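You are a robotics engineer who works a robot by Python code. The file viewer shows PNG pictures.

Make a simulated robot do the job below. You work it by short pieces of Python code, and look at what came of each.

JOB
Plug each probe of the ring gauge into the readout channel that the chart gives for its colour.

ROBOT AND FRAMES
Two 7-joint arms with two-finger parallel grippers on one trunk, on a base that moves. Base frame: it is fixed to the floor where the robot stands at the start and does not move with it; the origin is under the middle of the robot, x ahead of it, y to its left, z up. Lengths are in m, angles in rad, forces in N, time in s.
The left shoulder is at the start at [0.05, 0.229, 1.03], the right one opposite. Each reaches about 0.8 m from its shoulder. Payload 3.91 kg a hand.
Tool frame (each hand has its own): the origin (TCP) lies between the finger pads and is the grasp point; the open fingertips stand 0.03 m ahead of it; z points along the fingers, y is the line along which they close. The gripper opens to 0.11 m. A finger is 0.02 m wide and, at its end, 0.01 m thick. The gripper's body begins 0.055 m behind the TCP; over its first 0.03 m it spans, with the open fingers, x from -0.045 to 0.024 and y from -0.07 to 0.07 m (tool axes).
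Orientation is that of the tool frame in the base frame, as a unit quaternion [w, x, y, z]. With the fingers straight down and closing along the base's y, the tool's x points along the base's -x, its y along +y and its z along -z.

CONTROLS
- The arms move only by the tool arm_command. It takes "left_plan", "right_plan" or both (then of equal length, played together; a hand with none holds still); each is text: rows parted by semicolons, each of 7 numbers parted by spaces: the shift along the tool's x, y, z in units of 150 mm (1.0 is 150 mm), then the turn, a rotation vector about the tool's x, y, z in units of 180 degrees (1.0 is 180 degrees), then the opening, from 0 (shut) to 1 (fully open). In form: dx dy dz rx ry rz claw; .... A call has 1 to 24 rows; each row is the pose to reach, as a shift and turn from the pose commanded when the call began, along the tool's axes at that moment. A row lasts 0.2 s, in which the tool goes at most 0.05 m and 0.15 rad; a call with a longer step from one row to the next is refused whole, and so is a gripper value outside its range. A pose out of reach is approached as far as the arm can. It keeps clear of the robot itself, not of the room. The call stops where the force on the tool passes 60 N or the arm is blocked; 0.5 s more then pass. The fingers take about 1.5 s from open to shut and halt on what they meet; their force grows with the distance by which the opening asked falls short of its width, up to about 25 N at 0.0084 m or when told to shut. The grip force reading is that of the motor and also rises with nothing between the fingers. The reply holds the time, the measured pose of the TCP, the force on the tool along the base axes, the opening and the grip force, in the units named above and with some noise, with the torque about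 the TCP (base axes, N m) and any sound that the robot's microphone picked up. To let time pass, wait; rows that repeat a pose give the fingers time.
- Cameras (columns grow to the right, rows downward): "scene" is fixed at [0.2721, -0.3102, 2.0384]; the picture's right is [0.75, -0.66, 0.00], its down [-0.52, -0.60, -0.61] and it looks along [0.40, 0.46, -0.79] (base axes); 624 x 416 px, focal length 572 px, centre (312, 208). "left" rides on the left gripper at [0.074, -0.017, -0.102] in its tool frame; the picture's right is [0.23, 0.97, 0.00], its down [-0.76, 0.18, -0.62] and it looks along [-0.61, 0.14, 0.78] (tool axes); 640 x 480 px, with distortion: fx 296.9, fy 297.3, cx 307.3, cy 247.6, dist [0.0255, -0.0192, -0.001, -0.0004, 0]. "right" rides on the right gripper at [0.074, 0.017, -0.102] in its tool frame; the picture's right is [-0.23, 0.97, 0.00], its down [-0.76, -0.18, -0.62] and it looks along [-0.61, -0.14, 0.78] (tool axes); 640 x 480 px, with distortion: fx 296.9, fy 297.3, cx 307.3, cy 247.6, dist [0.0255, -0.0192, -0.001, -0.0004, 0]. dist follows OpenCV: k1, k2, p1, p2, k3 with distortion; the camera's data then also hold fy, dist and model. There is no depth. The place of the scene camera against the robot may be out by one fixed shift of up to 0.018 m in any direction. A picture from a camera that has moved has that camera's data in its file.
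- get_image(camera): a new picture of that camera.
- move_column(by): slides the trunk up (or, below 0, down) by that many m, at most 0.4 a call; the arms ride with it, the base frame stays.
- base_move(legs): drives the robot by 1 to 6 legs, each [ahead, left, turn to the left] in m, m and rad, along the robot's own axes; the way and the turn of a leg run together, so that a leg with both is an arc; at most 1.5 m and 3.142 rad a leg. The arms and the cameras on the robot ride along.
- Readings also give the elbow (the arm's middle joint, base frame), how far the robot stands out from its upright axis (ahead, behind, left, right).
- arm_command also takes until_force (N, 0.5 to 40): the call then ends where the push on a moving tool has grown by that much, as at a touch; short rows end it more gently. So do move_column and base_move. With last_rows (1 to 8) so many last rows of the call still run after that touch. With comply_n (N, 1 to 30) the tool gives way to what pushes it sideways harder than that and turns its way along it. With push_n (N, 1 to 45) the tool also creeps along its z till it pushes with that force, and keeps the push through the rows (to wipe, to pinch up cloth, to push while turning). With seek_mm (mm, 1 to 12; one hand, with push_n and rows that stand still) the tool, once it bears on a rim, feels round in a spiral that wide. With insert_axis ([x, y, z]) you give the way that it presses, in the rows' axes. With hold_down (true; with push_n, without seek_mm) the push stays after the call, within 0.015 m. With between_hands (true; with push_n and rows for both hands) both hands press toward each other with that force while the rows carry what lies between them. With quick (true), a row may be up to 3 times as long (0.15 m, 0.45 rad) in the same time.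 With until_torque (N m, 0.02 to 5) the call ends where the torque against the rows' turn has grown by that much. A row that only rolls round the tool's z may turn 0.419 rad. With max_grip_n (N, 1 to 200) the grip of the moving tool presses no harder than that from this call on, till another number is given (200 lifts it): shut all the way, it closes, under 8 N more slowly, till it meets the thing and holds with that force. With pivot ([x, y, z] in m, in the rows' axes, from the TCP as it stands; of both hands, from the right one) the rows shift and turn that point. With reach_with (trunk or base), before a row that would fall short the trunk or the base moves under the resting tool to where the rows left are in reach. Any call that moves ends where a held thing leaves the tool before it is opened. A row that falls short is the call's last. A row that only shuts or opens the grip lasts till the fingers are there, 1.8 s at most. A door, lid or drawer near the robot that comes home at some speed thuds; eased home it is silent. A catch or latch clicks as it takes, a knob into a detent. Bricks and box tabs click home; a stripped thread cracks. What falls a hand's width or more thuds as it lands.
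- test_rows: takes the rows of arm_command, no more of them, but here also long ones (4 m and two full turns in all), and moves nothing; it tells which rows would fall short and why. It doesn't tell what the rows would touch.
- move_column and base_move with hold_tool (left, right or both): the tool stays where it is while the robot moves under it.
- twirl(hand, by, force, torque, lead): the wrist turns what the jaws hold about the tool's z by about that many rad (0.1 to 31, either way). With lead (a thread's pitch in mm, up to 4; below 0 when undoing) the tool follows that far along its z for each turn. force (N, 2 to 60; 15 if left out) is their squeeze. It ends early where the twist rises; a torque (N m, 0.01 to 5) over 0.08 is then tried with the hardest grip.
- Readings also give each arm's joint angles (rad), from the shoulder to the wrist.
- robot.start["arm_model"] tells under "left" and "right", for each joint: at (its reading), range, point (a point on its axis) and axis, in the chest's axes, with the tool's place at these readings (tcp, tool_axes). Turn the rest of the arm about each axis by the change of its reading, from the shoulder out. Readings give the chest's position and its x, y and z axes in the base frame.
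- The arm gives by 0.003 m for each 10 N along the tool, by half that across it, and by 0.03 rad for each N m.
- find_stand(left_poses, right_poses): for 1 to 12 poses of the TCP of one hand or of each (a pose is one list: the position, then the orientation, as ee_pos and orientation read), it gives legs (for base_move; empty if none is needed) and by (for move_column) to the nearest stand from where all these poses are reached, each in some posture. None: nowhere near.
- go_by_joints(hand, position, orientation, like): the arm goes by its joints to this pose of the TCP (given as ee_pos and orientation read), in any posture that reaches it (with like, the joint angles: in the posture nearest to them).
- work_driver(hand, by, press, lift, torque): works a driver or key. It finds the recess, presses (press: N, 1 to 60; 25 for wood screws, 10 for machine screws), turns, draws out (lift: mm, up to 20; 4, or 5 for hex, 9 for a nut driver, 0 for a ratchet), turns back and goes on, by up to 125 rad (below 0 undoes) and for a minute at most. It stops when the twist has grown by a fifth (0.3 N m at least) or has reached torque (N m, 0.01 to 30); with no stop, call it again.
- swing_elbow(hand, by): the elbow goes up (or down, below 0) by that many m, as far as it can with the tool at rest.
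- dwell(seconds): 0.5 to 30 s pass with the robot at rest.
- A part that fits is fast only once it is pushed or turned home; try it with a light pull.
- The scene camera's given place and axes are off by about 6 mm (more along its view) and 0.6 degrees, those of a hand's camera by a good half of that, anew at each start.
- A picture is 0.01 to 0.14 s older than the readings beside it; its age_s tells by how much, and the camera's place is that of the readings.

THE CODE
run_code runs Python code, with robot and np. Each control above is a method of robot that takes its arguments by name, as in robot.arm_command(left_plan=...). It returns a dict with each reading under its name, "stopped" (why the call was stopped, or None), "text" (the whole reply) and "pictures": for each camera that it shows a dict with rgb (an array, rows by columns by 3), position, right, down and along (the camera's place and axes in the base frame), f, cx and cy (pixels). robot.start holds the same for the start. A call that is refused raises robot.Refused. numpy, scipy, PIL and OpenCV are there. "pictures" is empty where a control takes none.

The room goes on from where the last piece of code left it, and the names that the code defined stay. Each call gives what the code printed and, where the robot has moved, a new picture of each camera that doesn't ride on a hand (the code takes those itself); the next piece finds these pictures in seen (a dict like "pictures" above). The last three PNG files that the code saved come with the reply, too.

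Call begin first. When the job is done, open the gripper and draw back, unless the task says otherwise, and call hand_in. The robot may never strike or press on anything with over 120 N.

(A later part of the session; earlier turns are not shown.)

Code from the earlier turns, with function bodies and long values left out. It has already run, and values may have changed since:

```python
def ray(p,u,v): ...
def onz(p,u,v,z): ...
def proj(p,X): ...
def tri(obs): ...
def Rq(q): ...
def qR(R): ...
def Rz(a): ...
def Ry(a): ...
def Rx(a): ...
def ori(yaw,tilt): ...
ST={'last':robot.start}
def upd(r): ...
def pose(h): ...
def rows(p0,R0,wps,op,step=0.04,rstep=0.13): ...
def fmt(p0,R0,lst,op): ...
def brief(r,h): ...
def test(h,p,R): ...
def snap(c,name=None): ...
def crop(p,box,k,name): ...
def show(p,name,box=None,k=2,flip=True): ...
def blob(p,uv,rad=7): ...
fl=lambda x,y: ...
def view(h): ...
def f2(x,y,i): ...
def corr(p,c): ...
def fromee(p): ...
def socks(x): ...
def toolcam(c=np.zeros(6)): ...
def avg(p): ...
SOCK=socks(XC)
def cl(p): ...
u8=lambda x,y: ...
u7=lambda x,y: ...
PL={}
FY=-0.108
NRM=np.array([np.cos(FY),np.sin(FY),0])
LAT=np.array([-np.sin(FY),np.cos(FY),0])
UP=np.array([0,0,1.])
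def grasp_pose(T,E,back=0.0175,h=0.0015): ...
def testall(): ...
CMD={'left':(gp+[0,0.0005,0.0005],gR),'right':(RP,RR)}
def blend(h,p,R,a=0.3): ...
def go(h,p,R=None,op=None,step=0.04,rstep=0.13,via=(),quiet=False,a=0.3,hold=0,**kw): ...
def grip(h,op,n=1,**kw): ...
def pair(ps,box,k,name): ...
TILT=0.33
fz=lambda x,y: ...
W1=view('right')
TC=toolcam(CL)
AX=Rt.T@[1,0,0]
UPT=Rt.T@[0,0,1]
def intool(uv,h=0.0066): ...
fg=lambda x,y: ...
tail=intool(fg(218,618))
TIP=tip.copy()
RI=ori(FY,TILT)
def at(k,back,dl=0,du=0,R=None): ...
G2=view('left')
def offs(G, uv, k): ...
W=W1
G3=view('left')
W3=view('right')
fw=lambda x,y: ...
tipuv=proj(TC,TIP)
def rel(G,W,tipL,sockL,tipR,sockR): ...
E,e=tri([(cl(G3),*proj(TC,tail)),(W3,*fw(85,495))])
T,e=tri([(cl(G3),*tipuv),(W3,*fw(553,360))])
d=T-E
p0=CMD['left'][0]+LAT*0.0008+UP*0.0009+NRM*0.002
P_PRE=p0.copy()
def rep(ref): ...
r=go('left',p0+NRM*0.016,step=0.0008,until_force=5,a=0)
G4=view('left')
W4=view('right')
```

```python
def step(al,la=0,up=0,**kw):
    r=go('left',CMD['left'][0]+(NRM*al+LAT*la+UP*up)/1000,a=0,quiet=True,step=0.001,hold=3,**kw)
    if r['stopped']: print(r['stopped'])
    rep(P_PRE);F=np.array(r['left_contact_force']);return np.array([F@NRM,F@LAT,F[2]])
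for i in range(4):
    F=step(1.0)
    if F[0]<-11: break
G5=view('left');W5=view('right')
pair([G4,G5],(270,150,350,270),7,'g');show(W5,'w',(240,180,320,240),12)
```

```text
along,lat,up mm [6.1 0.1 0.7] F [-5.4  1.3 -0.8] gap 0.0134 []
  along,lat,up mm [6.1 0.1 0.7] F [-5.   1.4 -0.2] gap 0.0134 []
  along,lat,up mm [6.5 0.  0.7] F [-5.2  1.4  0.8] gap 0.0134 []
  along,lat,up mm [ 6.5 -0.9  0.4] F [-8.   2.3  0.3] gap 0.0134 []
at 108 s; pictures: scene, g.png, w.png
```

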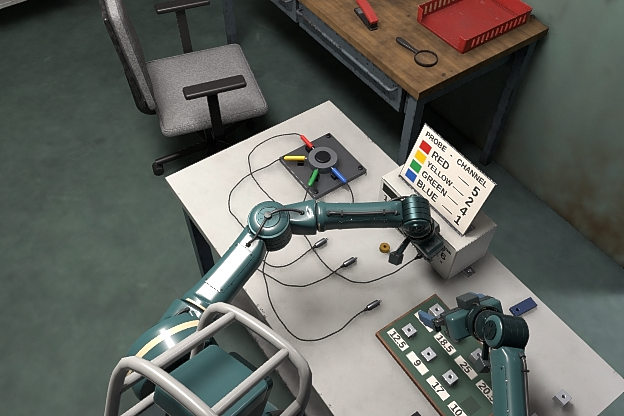

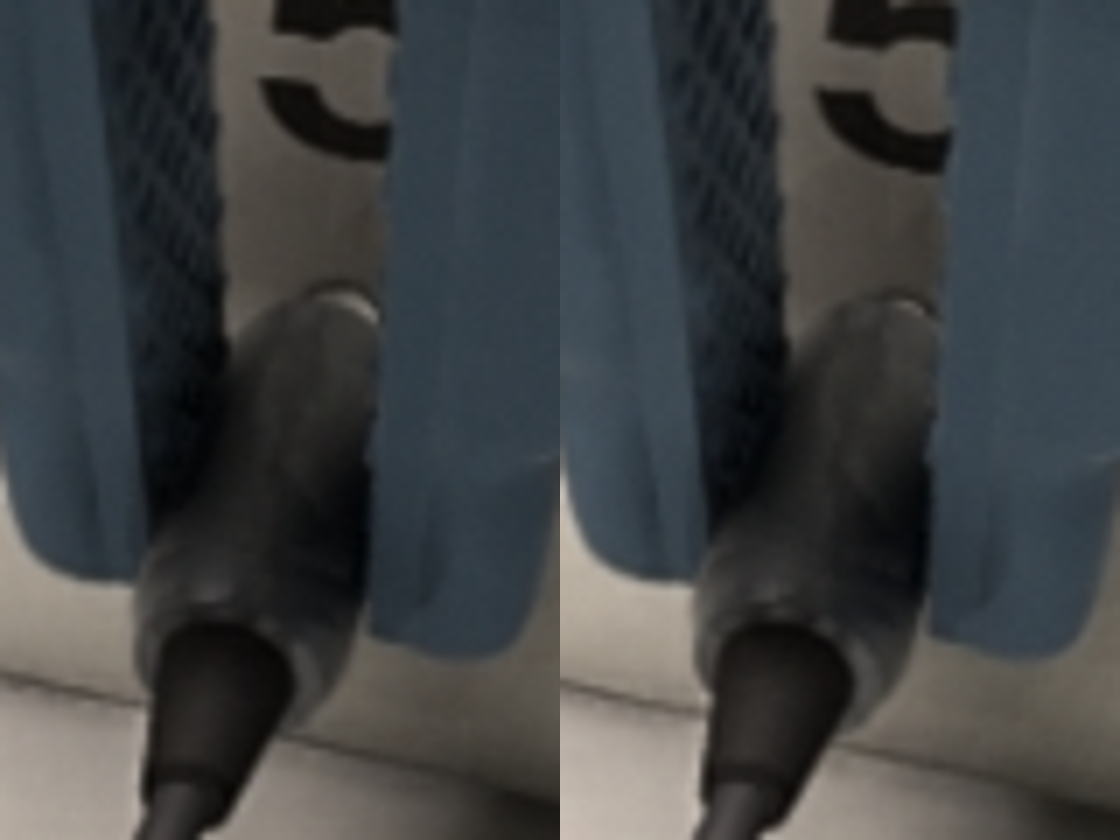

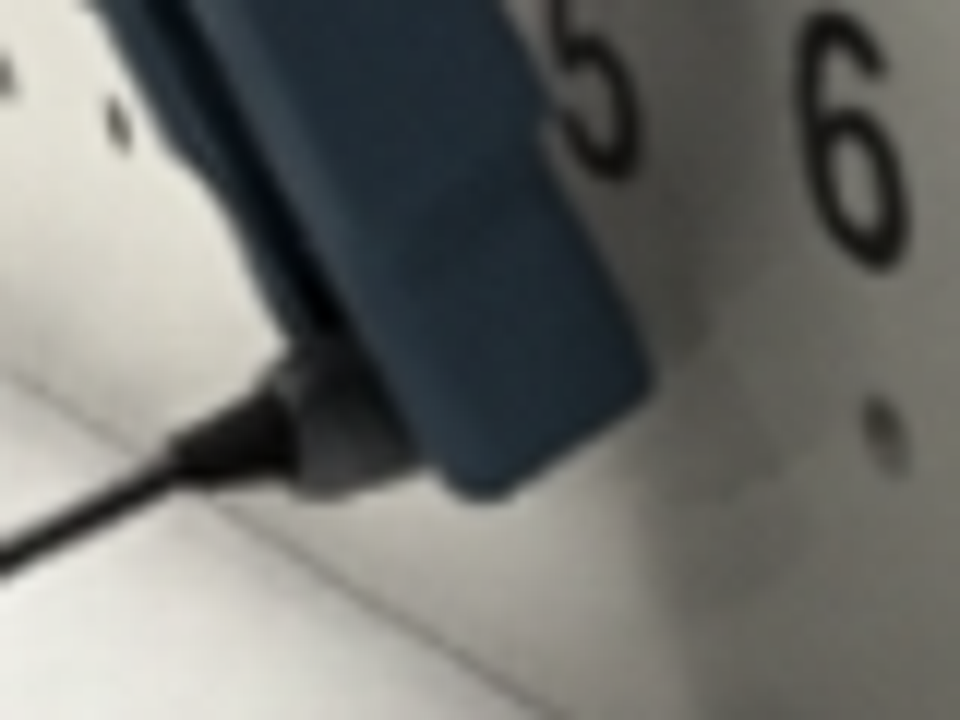

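```python
r=upd(robot.dwell(seconds=1));brief(r,'left');print(np.cross(RI@TIP,r['left_contact_force']))
show(W5,'w',(180,180,400,340),5)
r=upd(robot.arm_command(left_plan='; '.join(['0 0 0 0 0 0 0']*3),push_n=18,seek_mm=2,insert_axis=[float(x) for x in AX]));print(r['text']);rep(P_PRE)
G6=view('left');W6=view('right')
pair([G5,G6],(270,150,350,270),7,'g');show(W6,'w2',(240,180,320,240),12)
```

```text
left t 108.8 stop None pos [0.9634, 0.0723, 0.9144] F [-6.0, 3.7, 0.3] M [0.11, 0.18, -0.01] gap 0.0134 grip 25.4
[0.0917 0.1425 0.0781]
clock: 126.2
left_ee_pos: [0.9707, 0.0725, 0.9132]
left_orientation: [0.148, 0.051, 0.988, -0.004]
left_contact_force: [-3.4, 2.5, 2.2]
left_mean force: [-7.74, 1.22, 0.5]
left_moment: [0.09, 0.06, 0.05]
left_finger_gap: 0.0134
left_grip_force: 25.0
left_joint angles: [1.702, 0.37, -1.602, 0.942, 1.494, -1.408, 0.572]
left_elbow: [0.6696, 0.2486, 1.0704]
right_ee_pos: [0.8672, -0.0859, 0.9658]
right_orientation: [0.296, -0.543, 0.757, 0.212]
right_contact_force: [0.3, 0.3, 0.1]
right_mean force: [-0.01, -0.02, 0.03]
right_moment: [-0.01, -0.01, -0.02]
right_finger_gap: 0.1098
right_grip_force: 0.0
right_joint angles: [1.532, 0.38, -1.26, 1.283, 1.784, -1.173, -0.485]
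right_elbow: [0.6055, -0.3998, 1.0258]
left joints allow a turn about the tool's z of: [3.491, -2.443]
the left tool went since the first touch: [0.006, -0.0009, 0.0006]
trunk travel left (down, up): [-0.251, 0.252]
robot x, y, heading: [0.2952, -0.0442, -0.096]
stands out: [0.687, 0.295, 0.385, 0.398]
chest position: [0.2947, -0.0397, 1.0314]
chest axes: [[0.9952, -0.0979, 0.0006], [0.0979, 0.9952, -0.0001], [-0.0006, 0.0002, 1.0]]
heard: snap
stopped in row 3 (left hand): it sank and bears again, or is held from two sides; the commanded pose is now the measured one
  along,lat,up mm [13.8  0.1 -0.8] F [-3.6  2.1  2.2] gap 0.0134 ['heard: snap']
at 127 s; pictures: scene, w.png, g.png, w2.png
```

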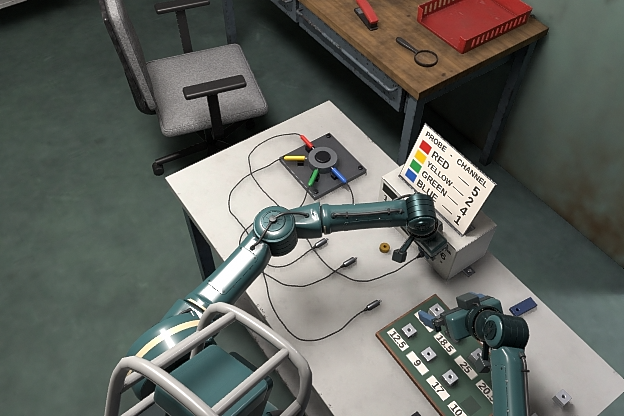

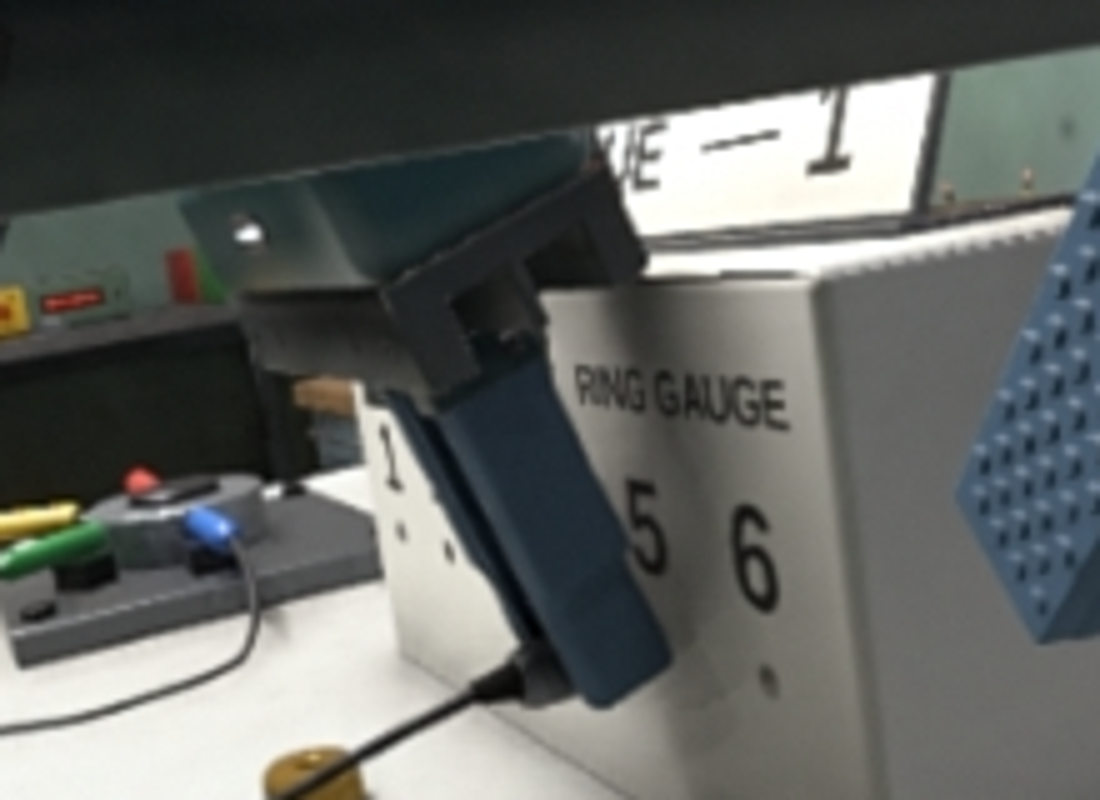

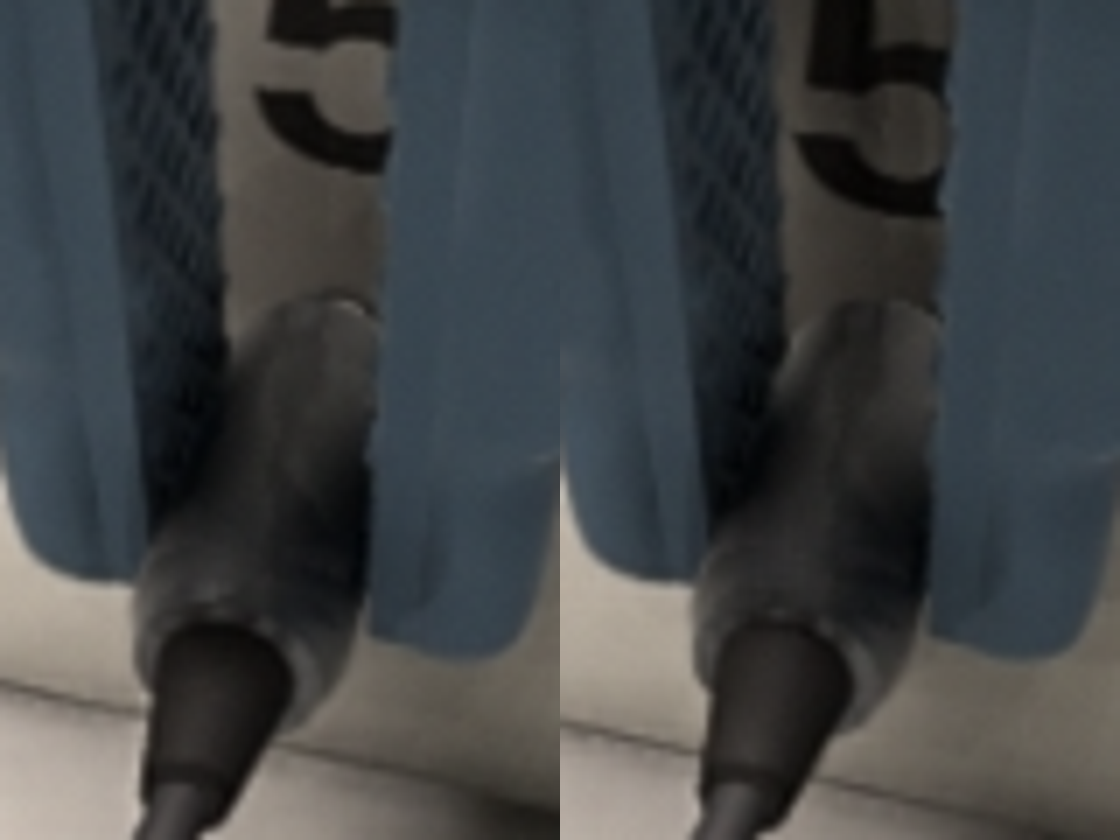

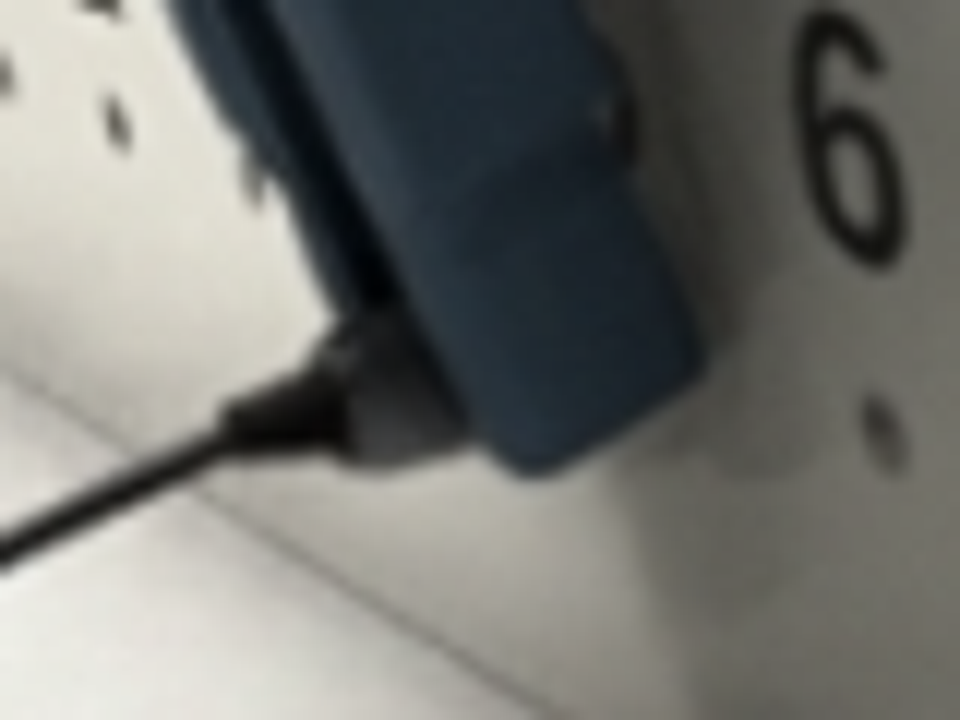

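```python
CMD['left']=pose('left')
for i in range(6):
    F=step(-0.6,0.15 if i<3 else 0,0.15 if i<3 else 0)
    if F[0]>2.5: break
G7=view('left');W7=view('right')
pair([G6,G7],(270,150,350,270),7,'g');show(W7,'w2',(240,180,320,240),12)
```

```text
along,lat,up mm [13.7  0.1 -0.9] F [-1.5  0.2  1.9] gap 0.0134 []
  along,lat,up mm [13.7  0.1 -0.9] F [ 0.7 -0.2  2.2] gap 0.0134 []
  along,lat,up mm [13.6  0.2 -0.9] F [ 3.  -0.9 -0.2] gap 0.0134 []
at 131 s; pictures: scene, g.png, w2.png
```

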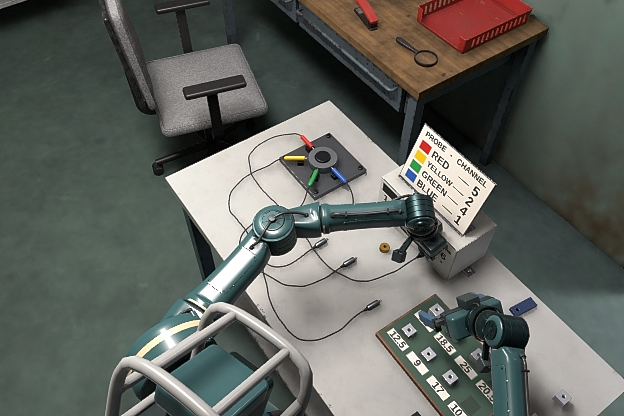

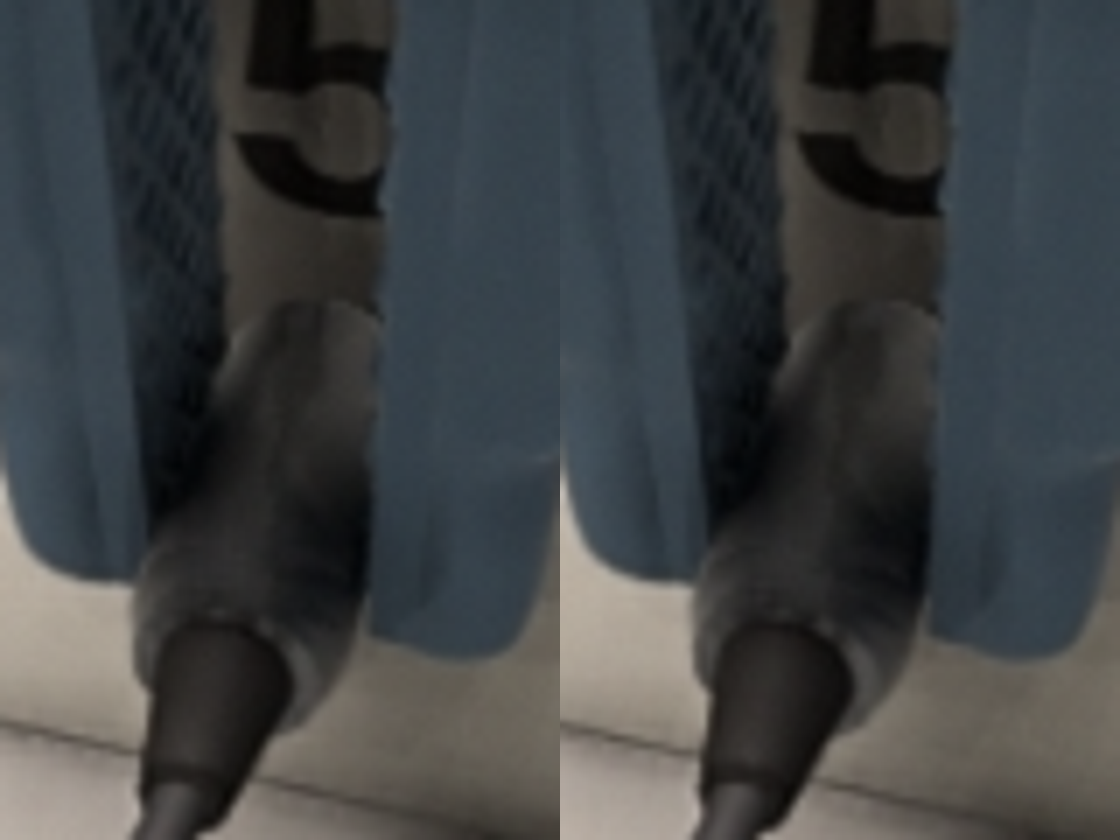

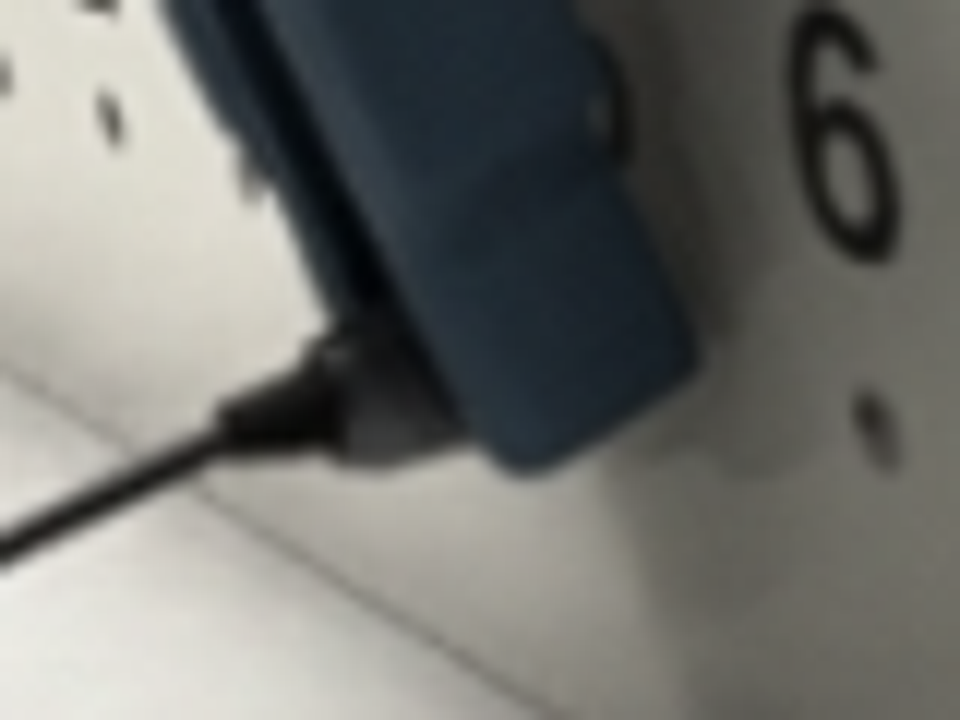

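```python
F=step(0.8)
r=grip('left',0.25,3)
p,R=CMD['left']
r=go('left',p-R[:,2]*0.03-NRM*0.005,step=0.006,until_force=5)
r=go('left',CMD['left'][0]-NRM*0.03+UP*0.01)
G8=view('left');W8=view('right')
show(G8,'g',(200,100,440,280),4);show(W8,'w2',(240,170,340,245),10)
```

```text
along,lat,up mm [13.7  0.2 -0.8] F [ 0.5 -1.1  0.9] gap 0.0134 []
left t 132.7 stop None pos [0.9706, 0.0726, 0.9131] F [-1.1, 0.7, -0.3] M [0.0, 0.02, 0.0] gap 0.0276 grip 0.1
left t 134.5 stop None pos [0.9563, 0.0735, 0.9422] F [-0.1, -0.2, 0.0] M [0.01, -0.03, -0.02] gap 0.0276 grip 0.0
   err mm [ 0.3 -0.7 -0.1] rad [-0.002 -0.002 -0.002]
left t 135.2 stop None pos [0.926, 0.0759, 0.9524] F [0.0, -0.5, 0.1] M [0.01, 0.0, 0.0] gap 0.0276 grip 0.1
   err mm [-0.2 -1.3  0.1] rad [-0.001 -0.003 -0.002]
at 136 s; pictures: scene, g.png, w2.png
```

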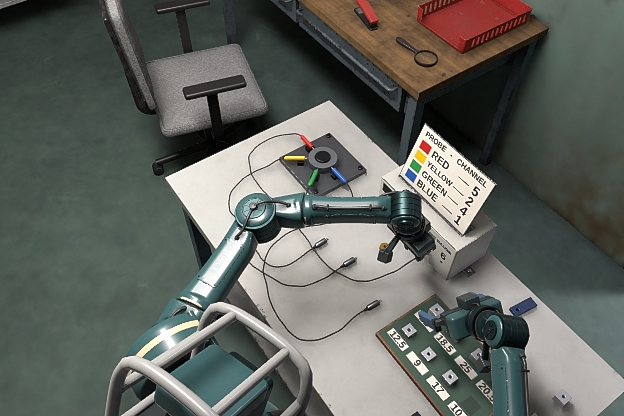

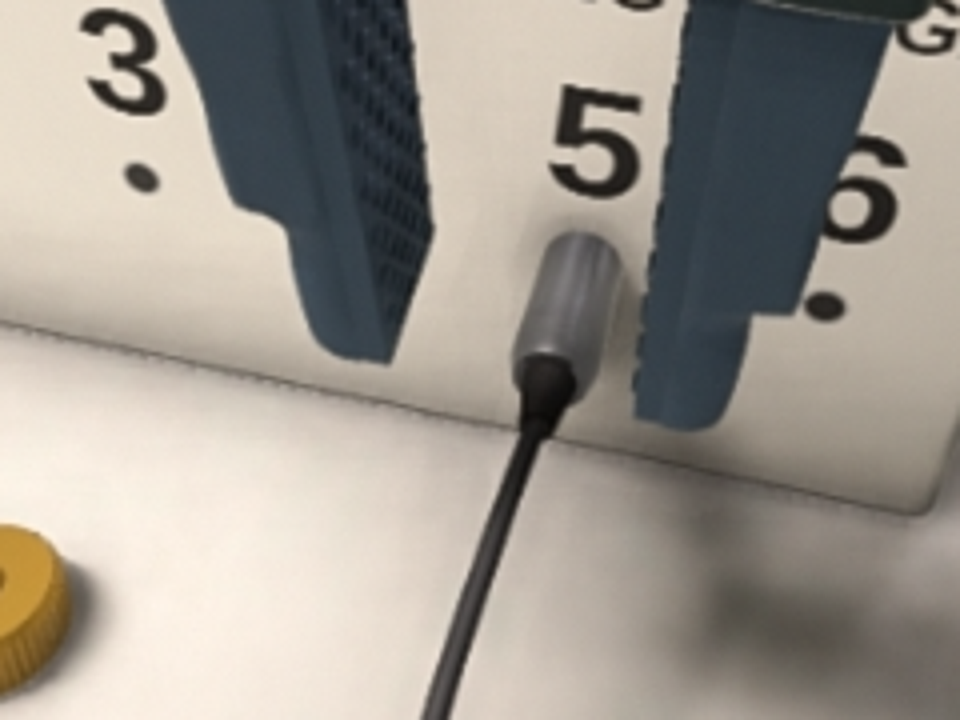

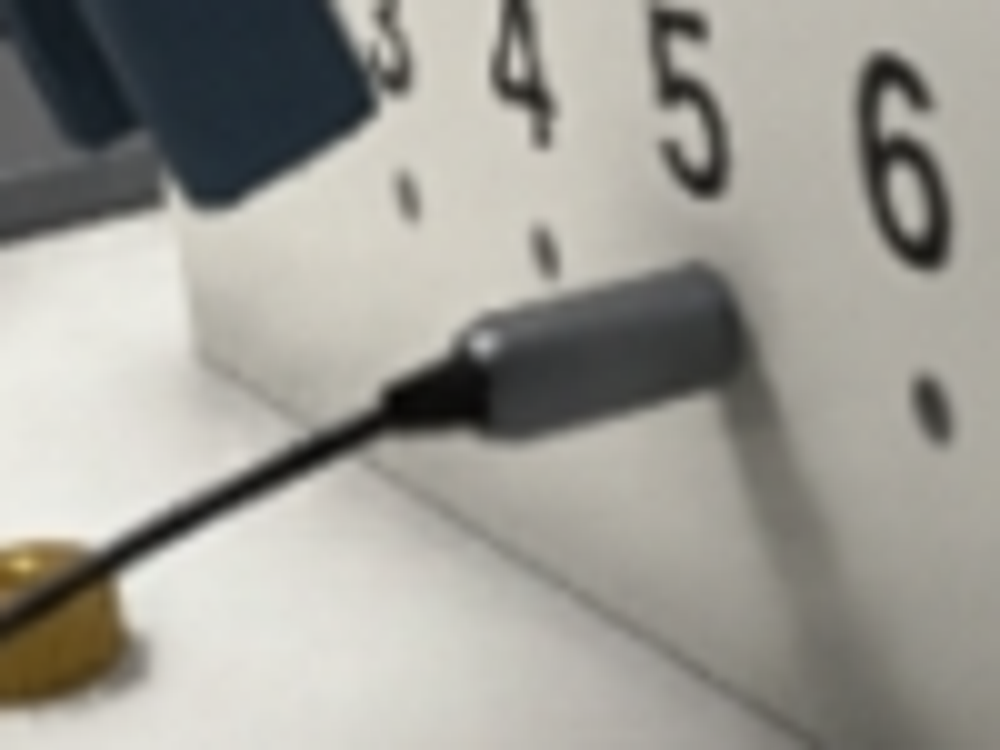

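```python
r=go('left',[0.82,0.19,1.02],ori(FY,0.05),op=1.0)
O1=view('left');show(O1,'o1',(0,0,640,300),2.2,True)
r=go('left',[0.83,0.23,0.93],ori(FY,0.1))
O2=view('left');show(O2,'o2',(0,0,640,300),2.2,False)
```

```text
left t 137.6 stop None pos [0.8201, 0.1917, 1.0208] F [0.2, -0.2, -0.1] M [-0.01, 0.02, -0.02] gap 0.1099 grip 0.0
   err mm [0.1 1.7 0.8] rad [-0.004 -0.004 -0.   ]
left t 139.1 stop None pos [0.8303, 0.2306, 0.9285] F [-0.4, 1.0, 0.6] M [0.0, 0.02, 0.02] gap 0.1099 grip 0.0
   err mm [ 0.3  0.6 -1.5] rad [-0.002  0.002 -0.   ]
at 140 s; pictures: scene, o1.png, o2.png
```

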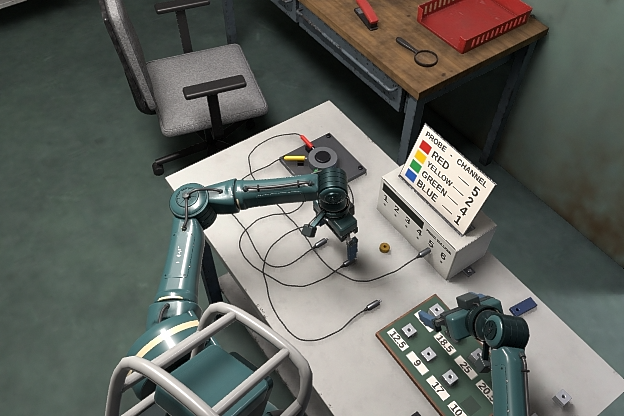

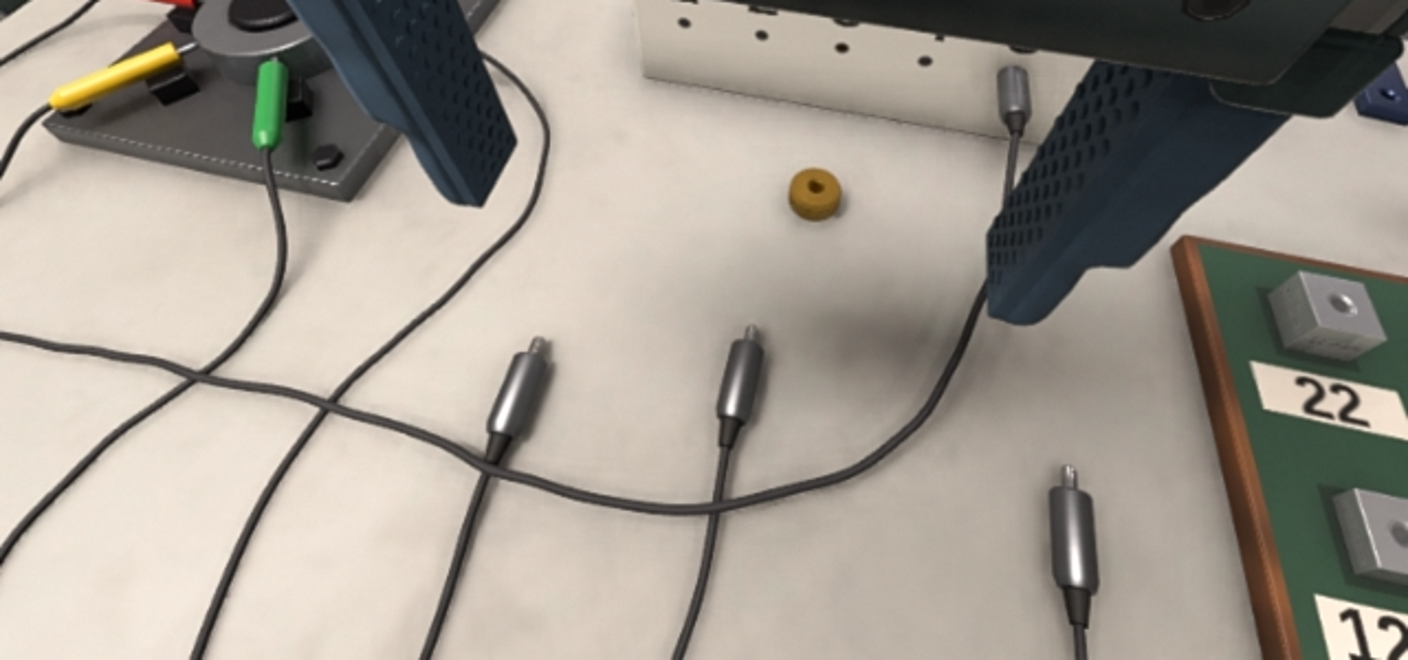

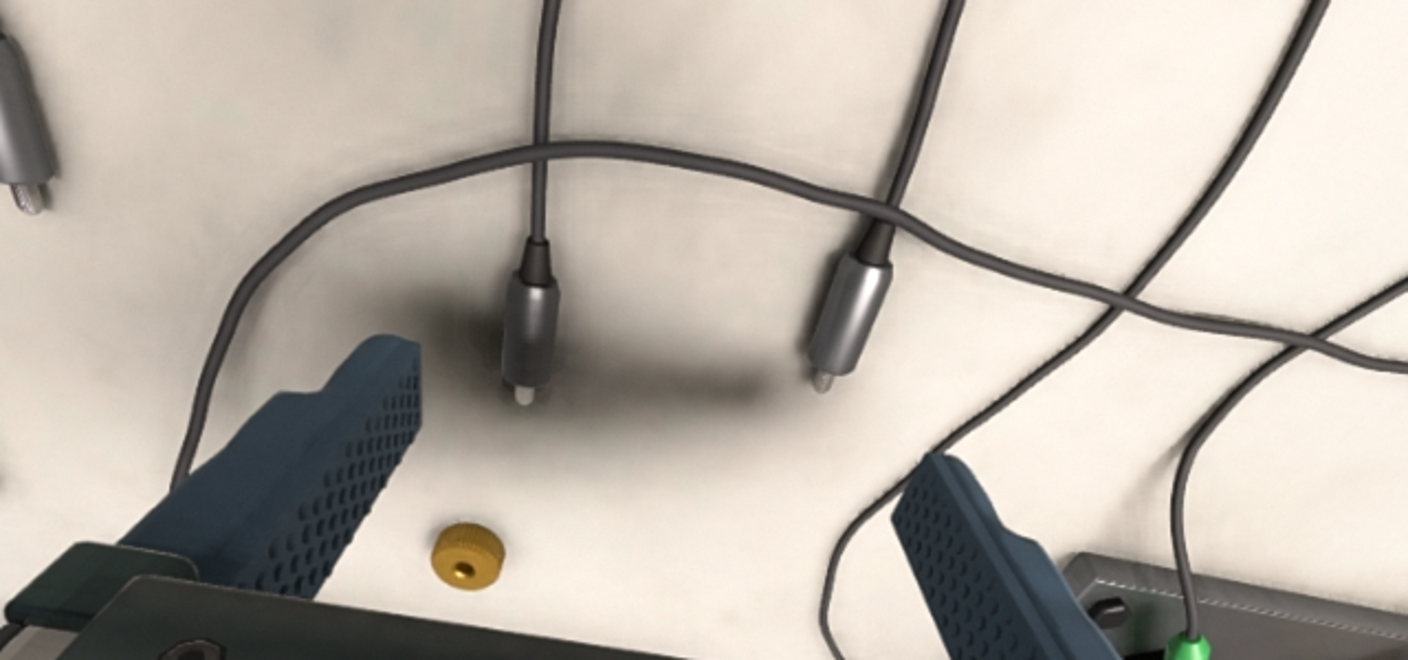

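```python
c=cl(O2);fo=lambda x,y:(x/2.2-.5,y/2.2-.5)
for n,t,e in (('yellow',(823,381),(883,220)),('green',(524,394),(538,241))):
    T,E=onz(c,*fo(*t),0.8455),onz(c,*fo(*e),0.8455);d=T-E
    print(n,T,E,np.linalg.norm(d),np.arctan2(d[1],d[0]),'old',PL[n])
    PL[n]=((T+PL[n][0])/2,(E+PL[n][1])/2)
def approach(n):
    gp,gR,gd=grasp_pose(*PL[n],back=0.0165,h=0.0)
    r=go('left',gp+[0,0,0.035],gR,op=0.28)
    r=go('left',gp+[0,0,0.016],gR)
    r=go('left',gp+[0,0,0.006],gR,step=0.004,until_force=3)
    v=view('left');show(v,'v',(250,110,380,260),6)
    return v,gp,gR,gd
v,gp,gR,gd=approach('yellow')
```

```text
yellow [0.8433 0.2738 0.8455] [0.7984 0.2764 0.8455] 0.04496205608318821 -0.057423438559255836 old (array([0.844 , 0.2768, 0.8452]), array([0.7982, 0.2803, 0.8457]))
green [0.8594 0.1855 0.8455] [0.8142 0.1911 0.8455] 0.045612683262387446 -0.12400251055022894 old (array([0.8606, 0.1834, 0.8441]), array([0.814 , 0.1878, 0.8455]))
left t 140.8 stop None pos [0.8142, 0.2759, 0.9056] F [-0.1, -0.2, -0.3] M [0.02, 0.04, -0.01] gap 0.0304 grip 0.0
   err mm [ 0.2 -1.4 -0. ] rad [ 0.003 -0.002 -0.002]
left t 141.3 stop None pos [0.8133, 0.2766, 0.8865] F [-0.6, 0.6, -0.1] M [-0.03, 0.01, -0.04] gap 0.0304 grip 0.1
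   err mm [-0.7 -0.7 -0.1] rad [ 0.003 -0.002 -0.002]
left t 142.3 stop None pos [0.8144, 0.2781, 0.8774] F [0.2, -0.1, 0.2] M [-0.04, -0.02, 0.01] gap 0.0304 grip 0.1
   err mm [0.4 0.8 0.8] rad [ 0.003 -0.002 -0.002]
at 143 s; pictures: scene, v.png
```

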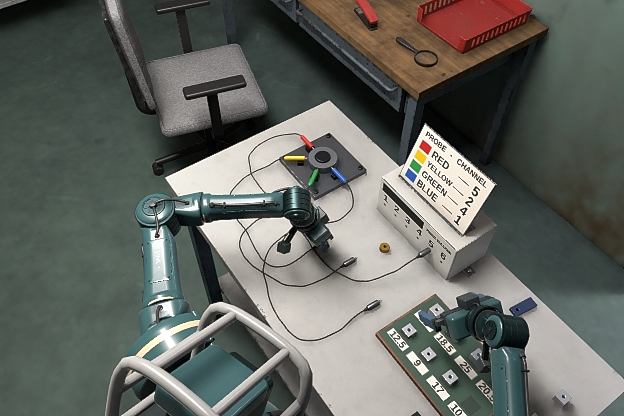

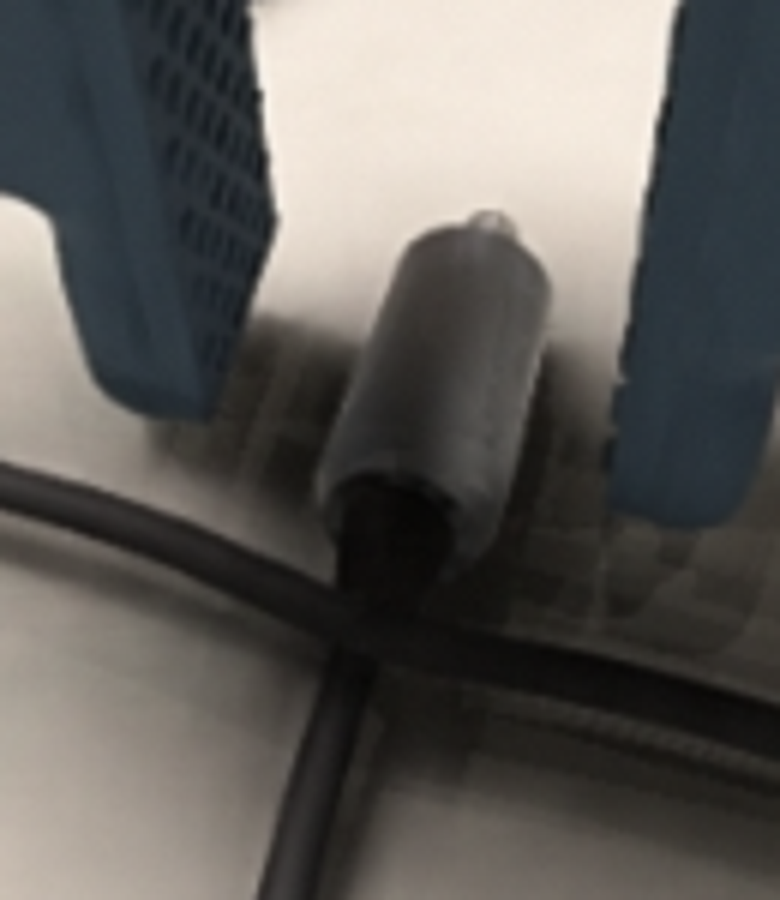

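```python
def finish_grasp(dl,da=0):
    p,R=CMD['left'];d=R@AX
    r=go('left',p+R[:,1]*dl+d*da,a=0.1)
    r=go('left',CMD['left'][0]+[0,0,-0.012],step=0.001,until_force=3)
    r=grip('left',0.17,2)
    r=grip('left',0.0,4)
    G0=view('left')
    r=go('left',CMD['left'][0]+[0,0,0.008],step=0.002,a=0.2)
    G1=view('left');brief(ST['last'],'left')
    pair([G0,G1],(260,110,360,260),6,'g');return G0,G1
G0,G1=finish_grasp(-0.0025)
```

```text
left t 143.3 stop None pos [0.8142, 0.2759, 0.877] F [-0.2, -0.7, -1.4] M [0.02, 0.0, -0.01] gap 0.0304 grip 0.2
   err mm [0.2 0.9 0.1] rad [ 0.002 -0.001 -0.001]
left t 145.6 stop stopped in row 9 (left hand): the force on the tool changed by as much as was asked; the commanded pose now lies on the row's line, as far along as the tool got pos [0.814, 0.2748, 0.8731] F [-0.1, 0.0, 0.3] M [0.0, 0.01, -0.02] gap 0.0304 grip 0.1
   err mm [-0.  -0.3  8.2] rad [ 0.    -0.001 -0.002]
left t 146.4 stop None pos [0.815, 0.2761, 0.8716] F [0.3, 0.5, 0.7] M [-0.02, -0.01, 0.01] gap 0.0186 grip 0.0
left t 147.6 stop None pos [0.815, 0.276, 0.8717] F [-0.3, 0.9, 0.4] M [0.01, 0.0, -0.03] gap 0.0126 grip 24.9
left t 149.5 stop None pos [0.8143, 0.2744, 0.8796] F [0.6, 0.3, 0.3] M [0.01, 0.0, 0.02] gap 0.0126 grip 25.1
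   err mm [ 0.3 -0.4 -1.5] rad [ 0.002 -0.001 -0.001]
left t 150.0 stop None pos [0.8143, 0.2744, 0.8796] F [0.0, 0.4, -1.2] M [-0.02, -0.04, -0.01] gap 0.0126 grip 25.0
at 150 s; pictures: scene, g.png
```

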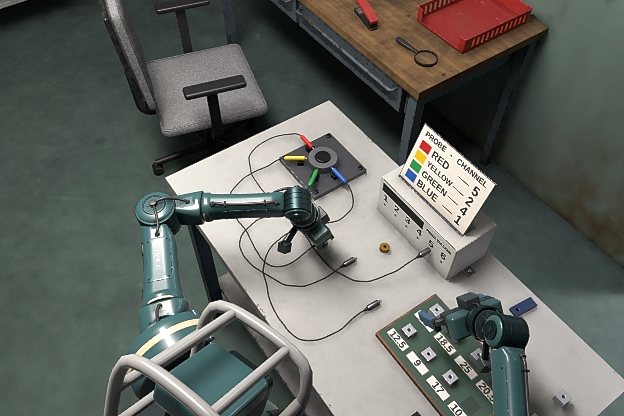

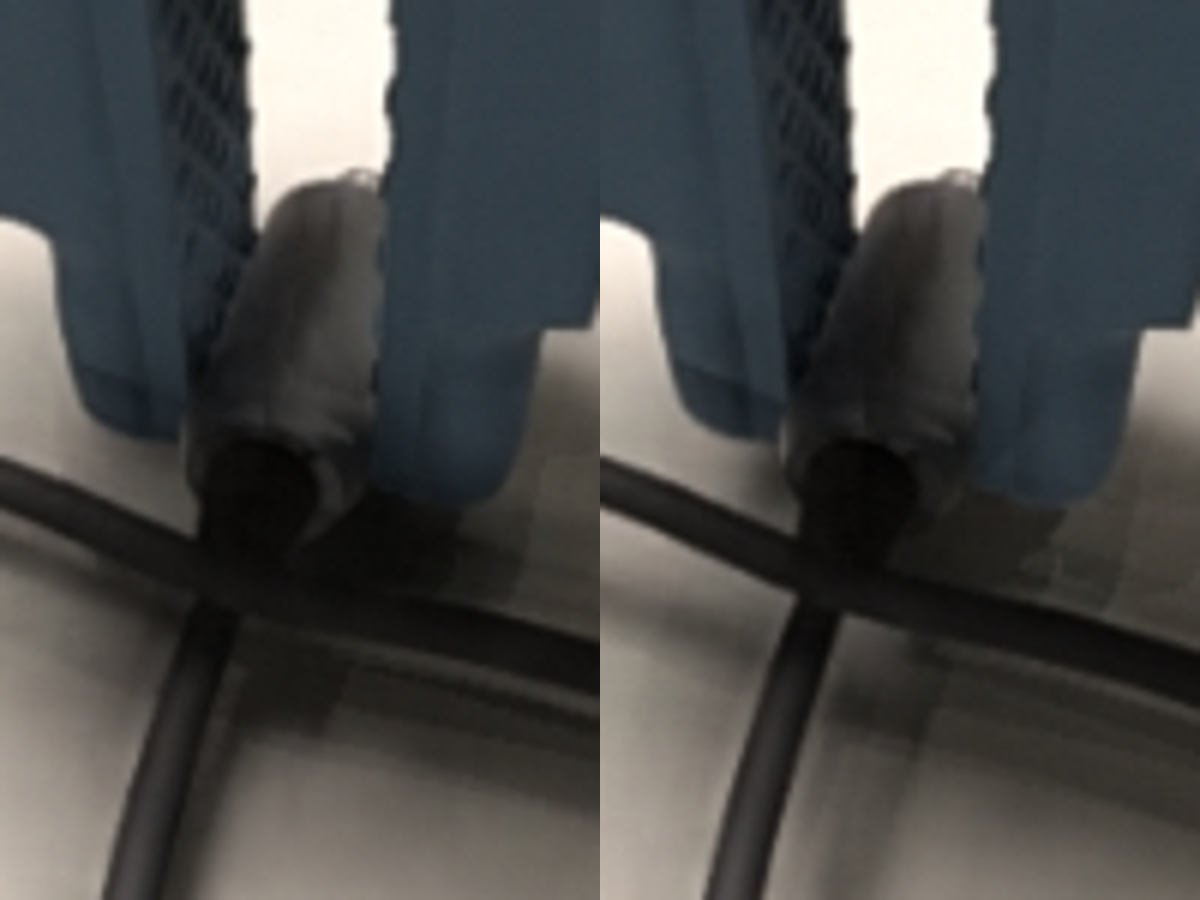

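```python
p,R=CMD['left']
r=go('left',p+[0,0,0.02],step=0.004)
r=go('left',p+[0.01,0,0.06],ori(FY,TILT+0.25),step=0.005)
G2=view('left');W2=view('right')
show(G2,'g',(100,0,540,280),3);show(W2,'w',(240,100,640,300),3)
```

```text
left t 151.4 stop None pos [0.8135, 0.2757, 0.9003] F [-0.3, -0.2, -0.8] M [-0.04, 0.0, -0.02] gap 0.0126 grip 25.1
   err mm [-0.6  1.  -0.5] rad [-0.    -0.001 -0.001]
left t 153.6 stop None pos [0.8245, 0.2755, 0.9398] F [-0.1, 0.4, -0.1] M [0.03, -0.03, -0.04] gap 0.0126 grip 25.0
   err mm [ 0.4  0.8 -1. ] rad [-0.005  0.001 -0.   ]
at 155 s; pictures: scene, g.png, w.png
```

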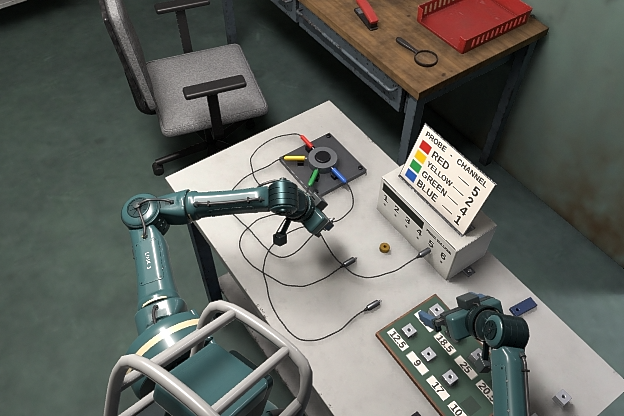

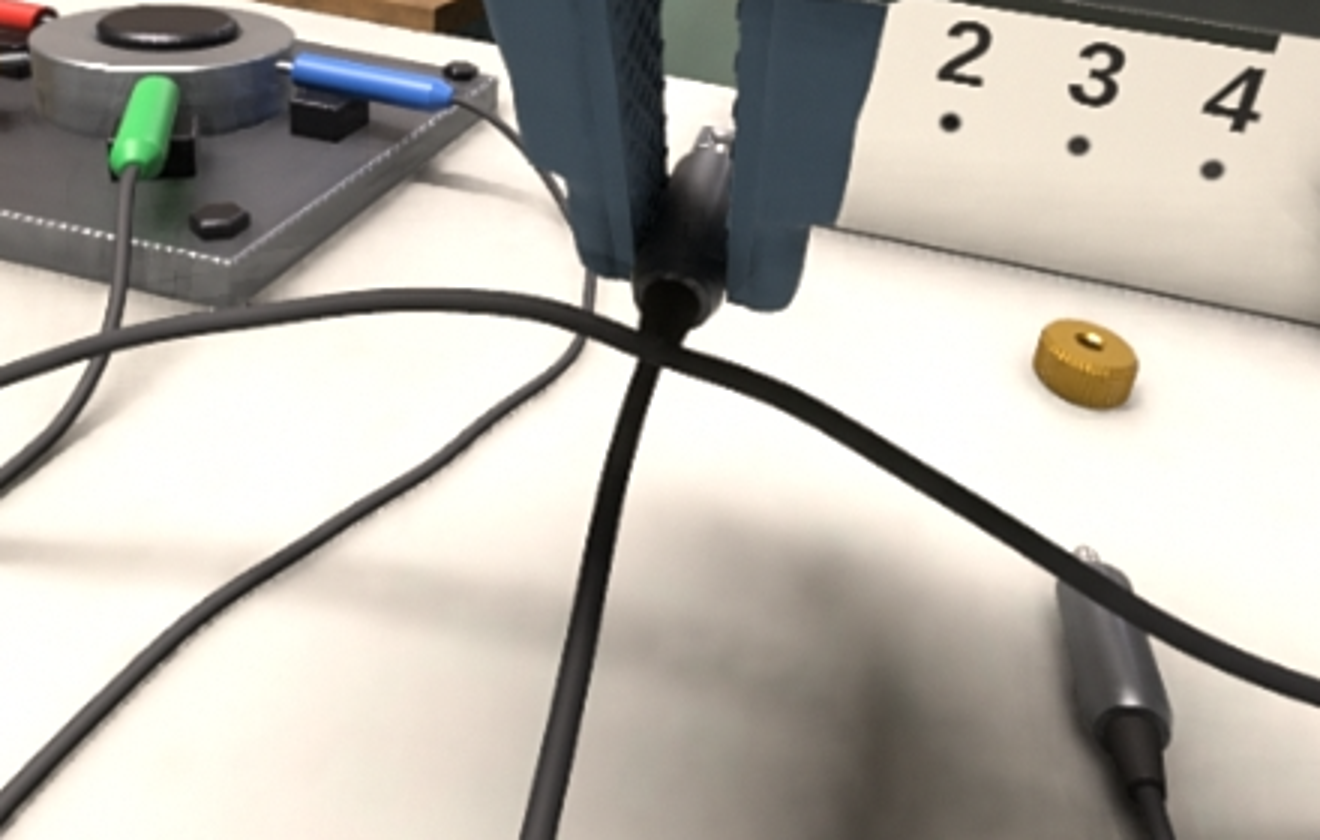

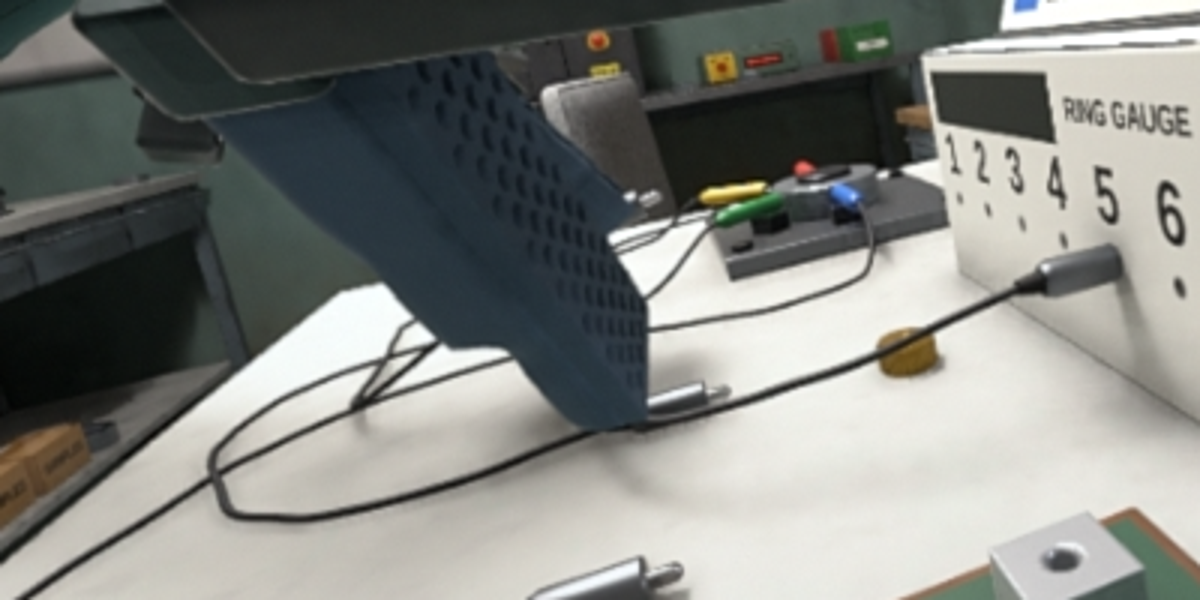

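```python
p,R=CMD['left']
test('left',p+[0.0,0,0.015],ori(FY,TILT+0.75))
r=go('left',p+[0.0,0,0.015],ori(FY,TILT+0.7),step=0.005,rstep=0.06,until_force=5)
r=upd(robot.dwell(seconds=1))
G2=view('left');W2=view('right')
show(G2,'g',(100,0,540,280),3);show(W2,'w',(240,100,640,300),3)
```

```text
every row is in reach
left t 156.6 stop None pos [0.8244, 0.2749, 0.9538] F [0.8, -0.2, 0.1] M [0.01, -0.01, -0.05] gap 0.0126 grip 24.7
   err mm [ 0.2 -0.1 -1.7] rad [ 0.001  0.004 -0.002]
at 159 s; pictures: scene, g.png, w.png
```

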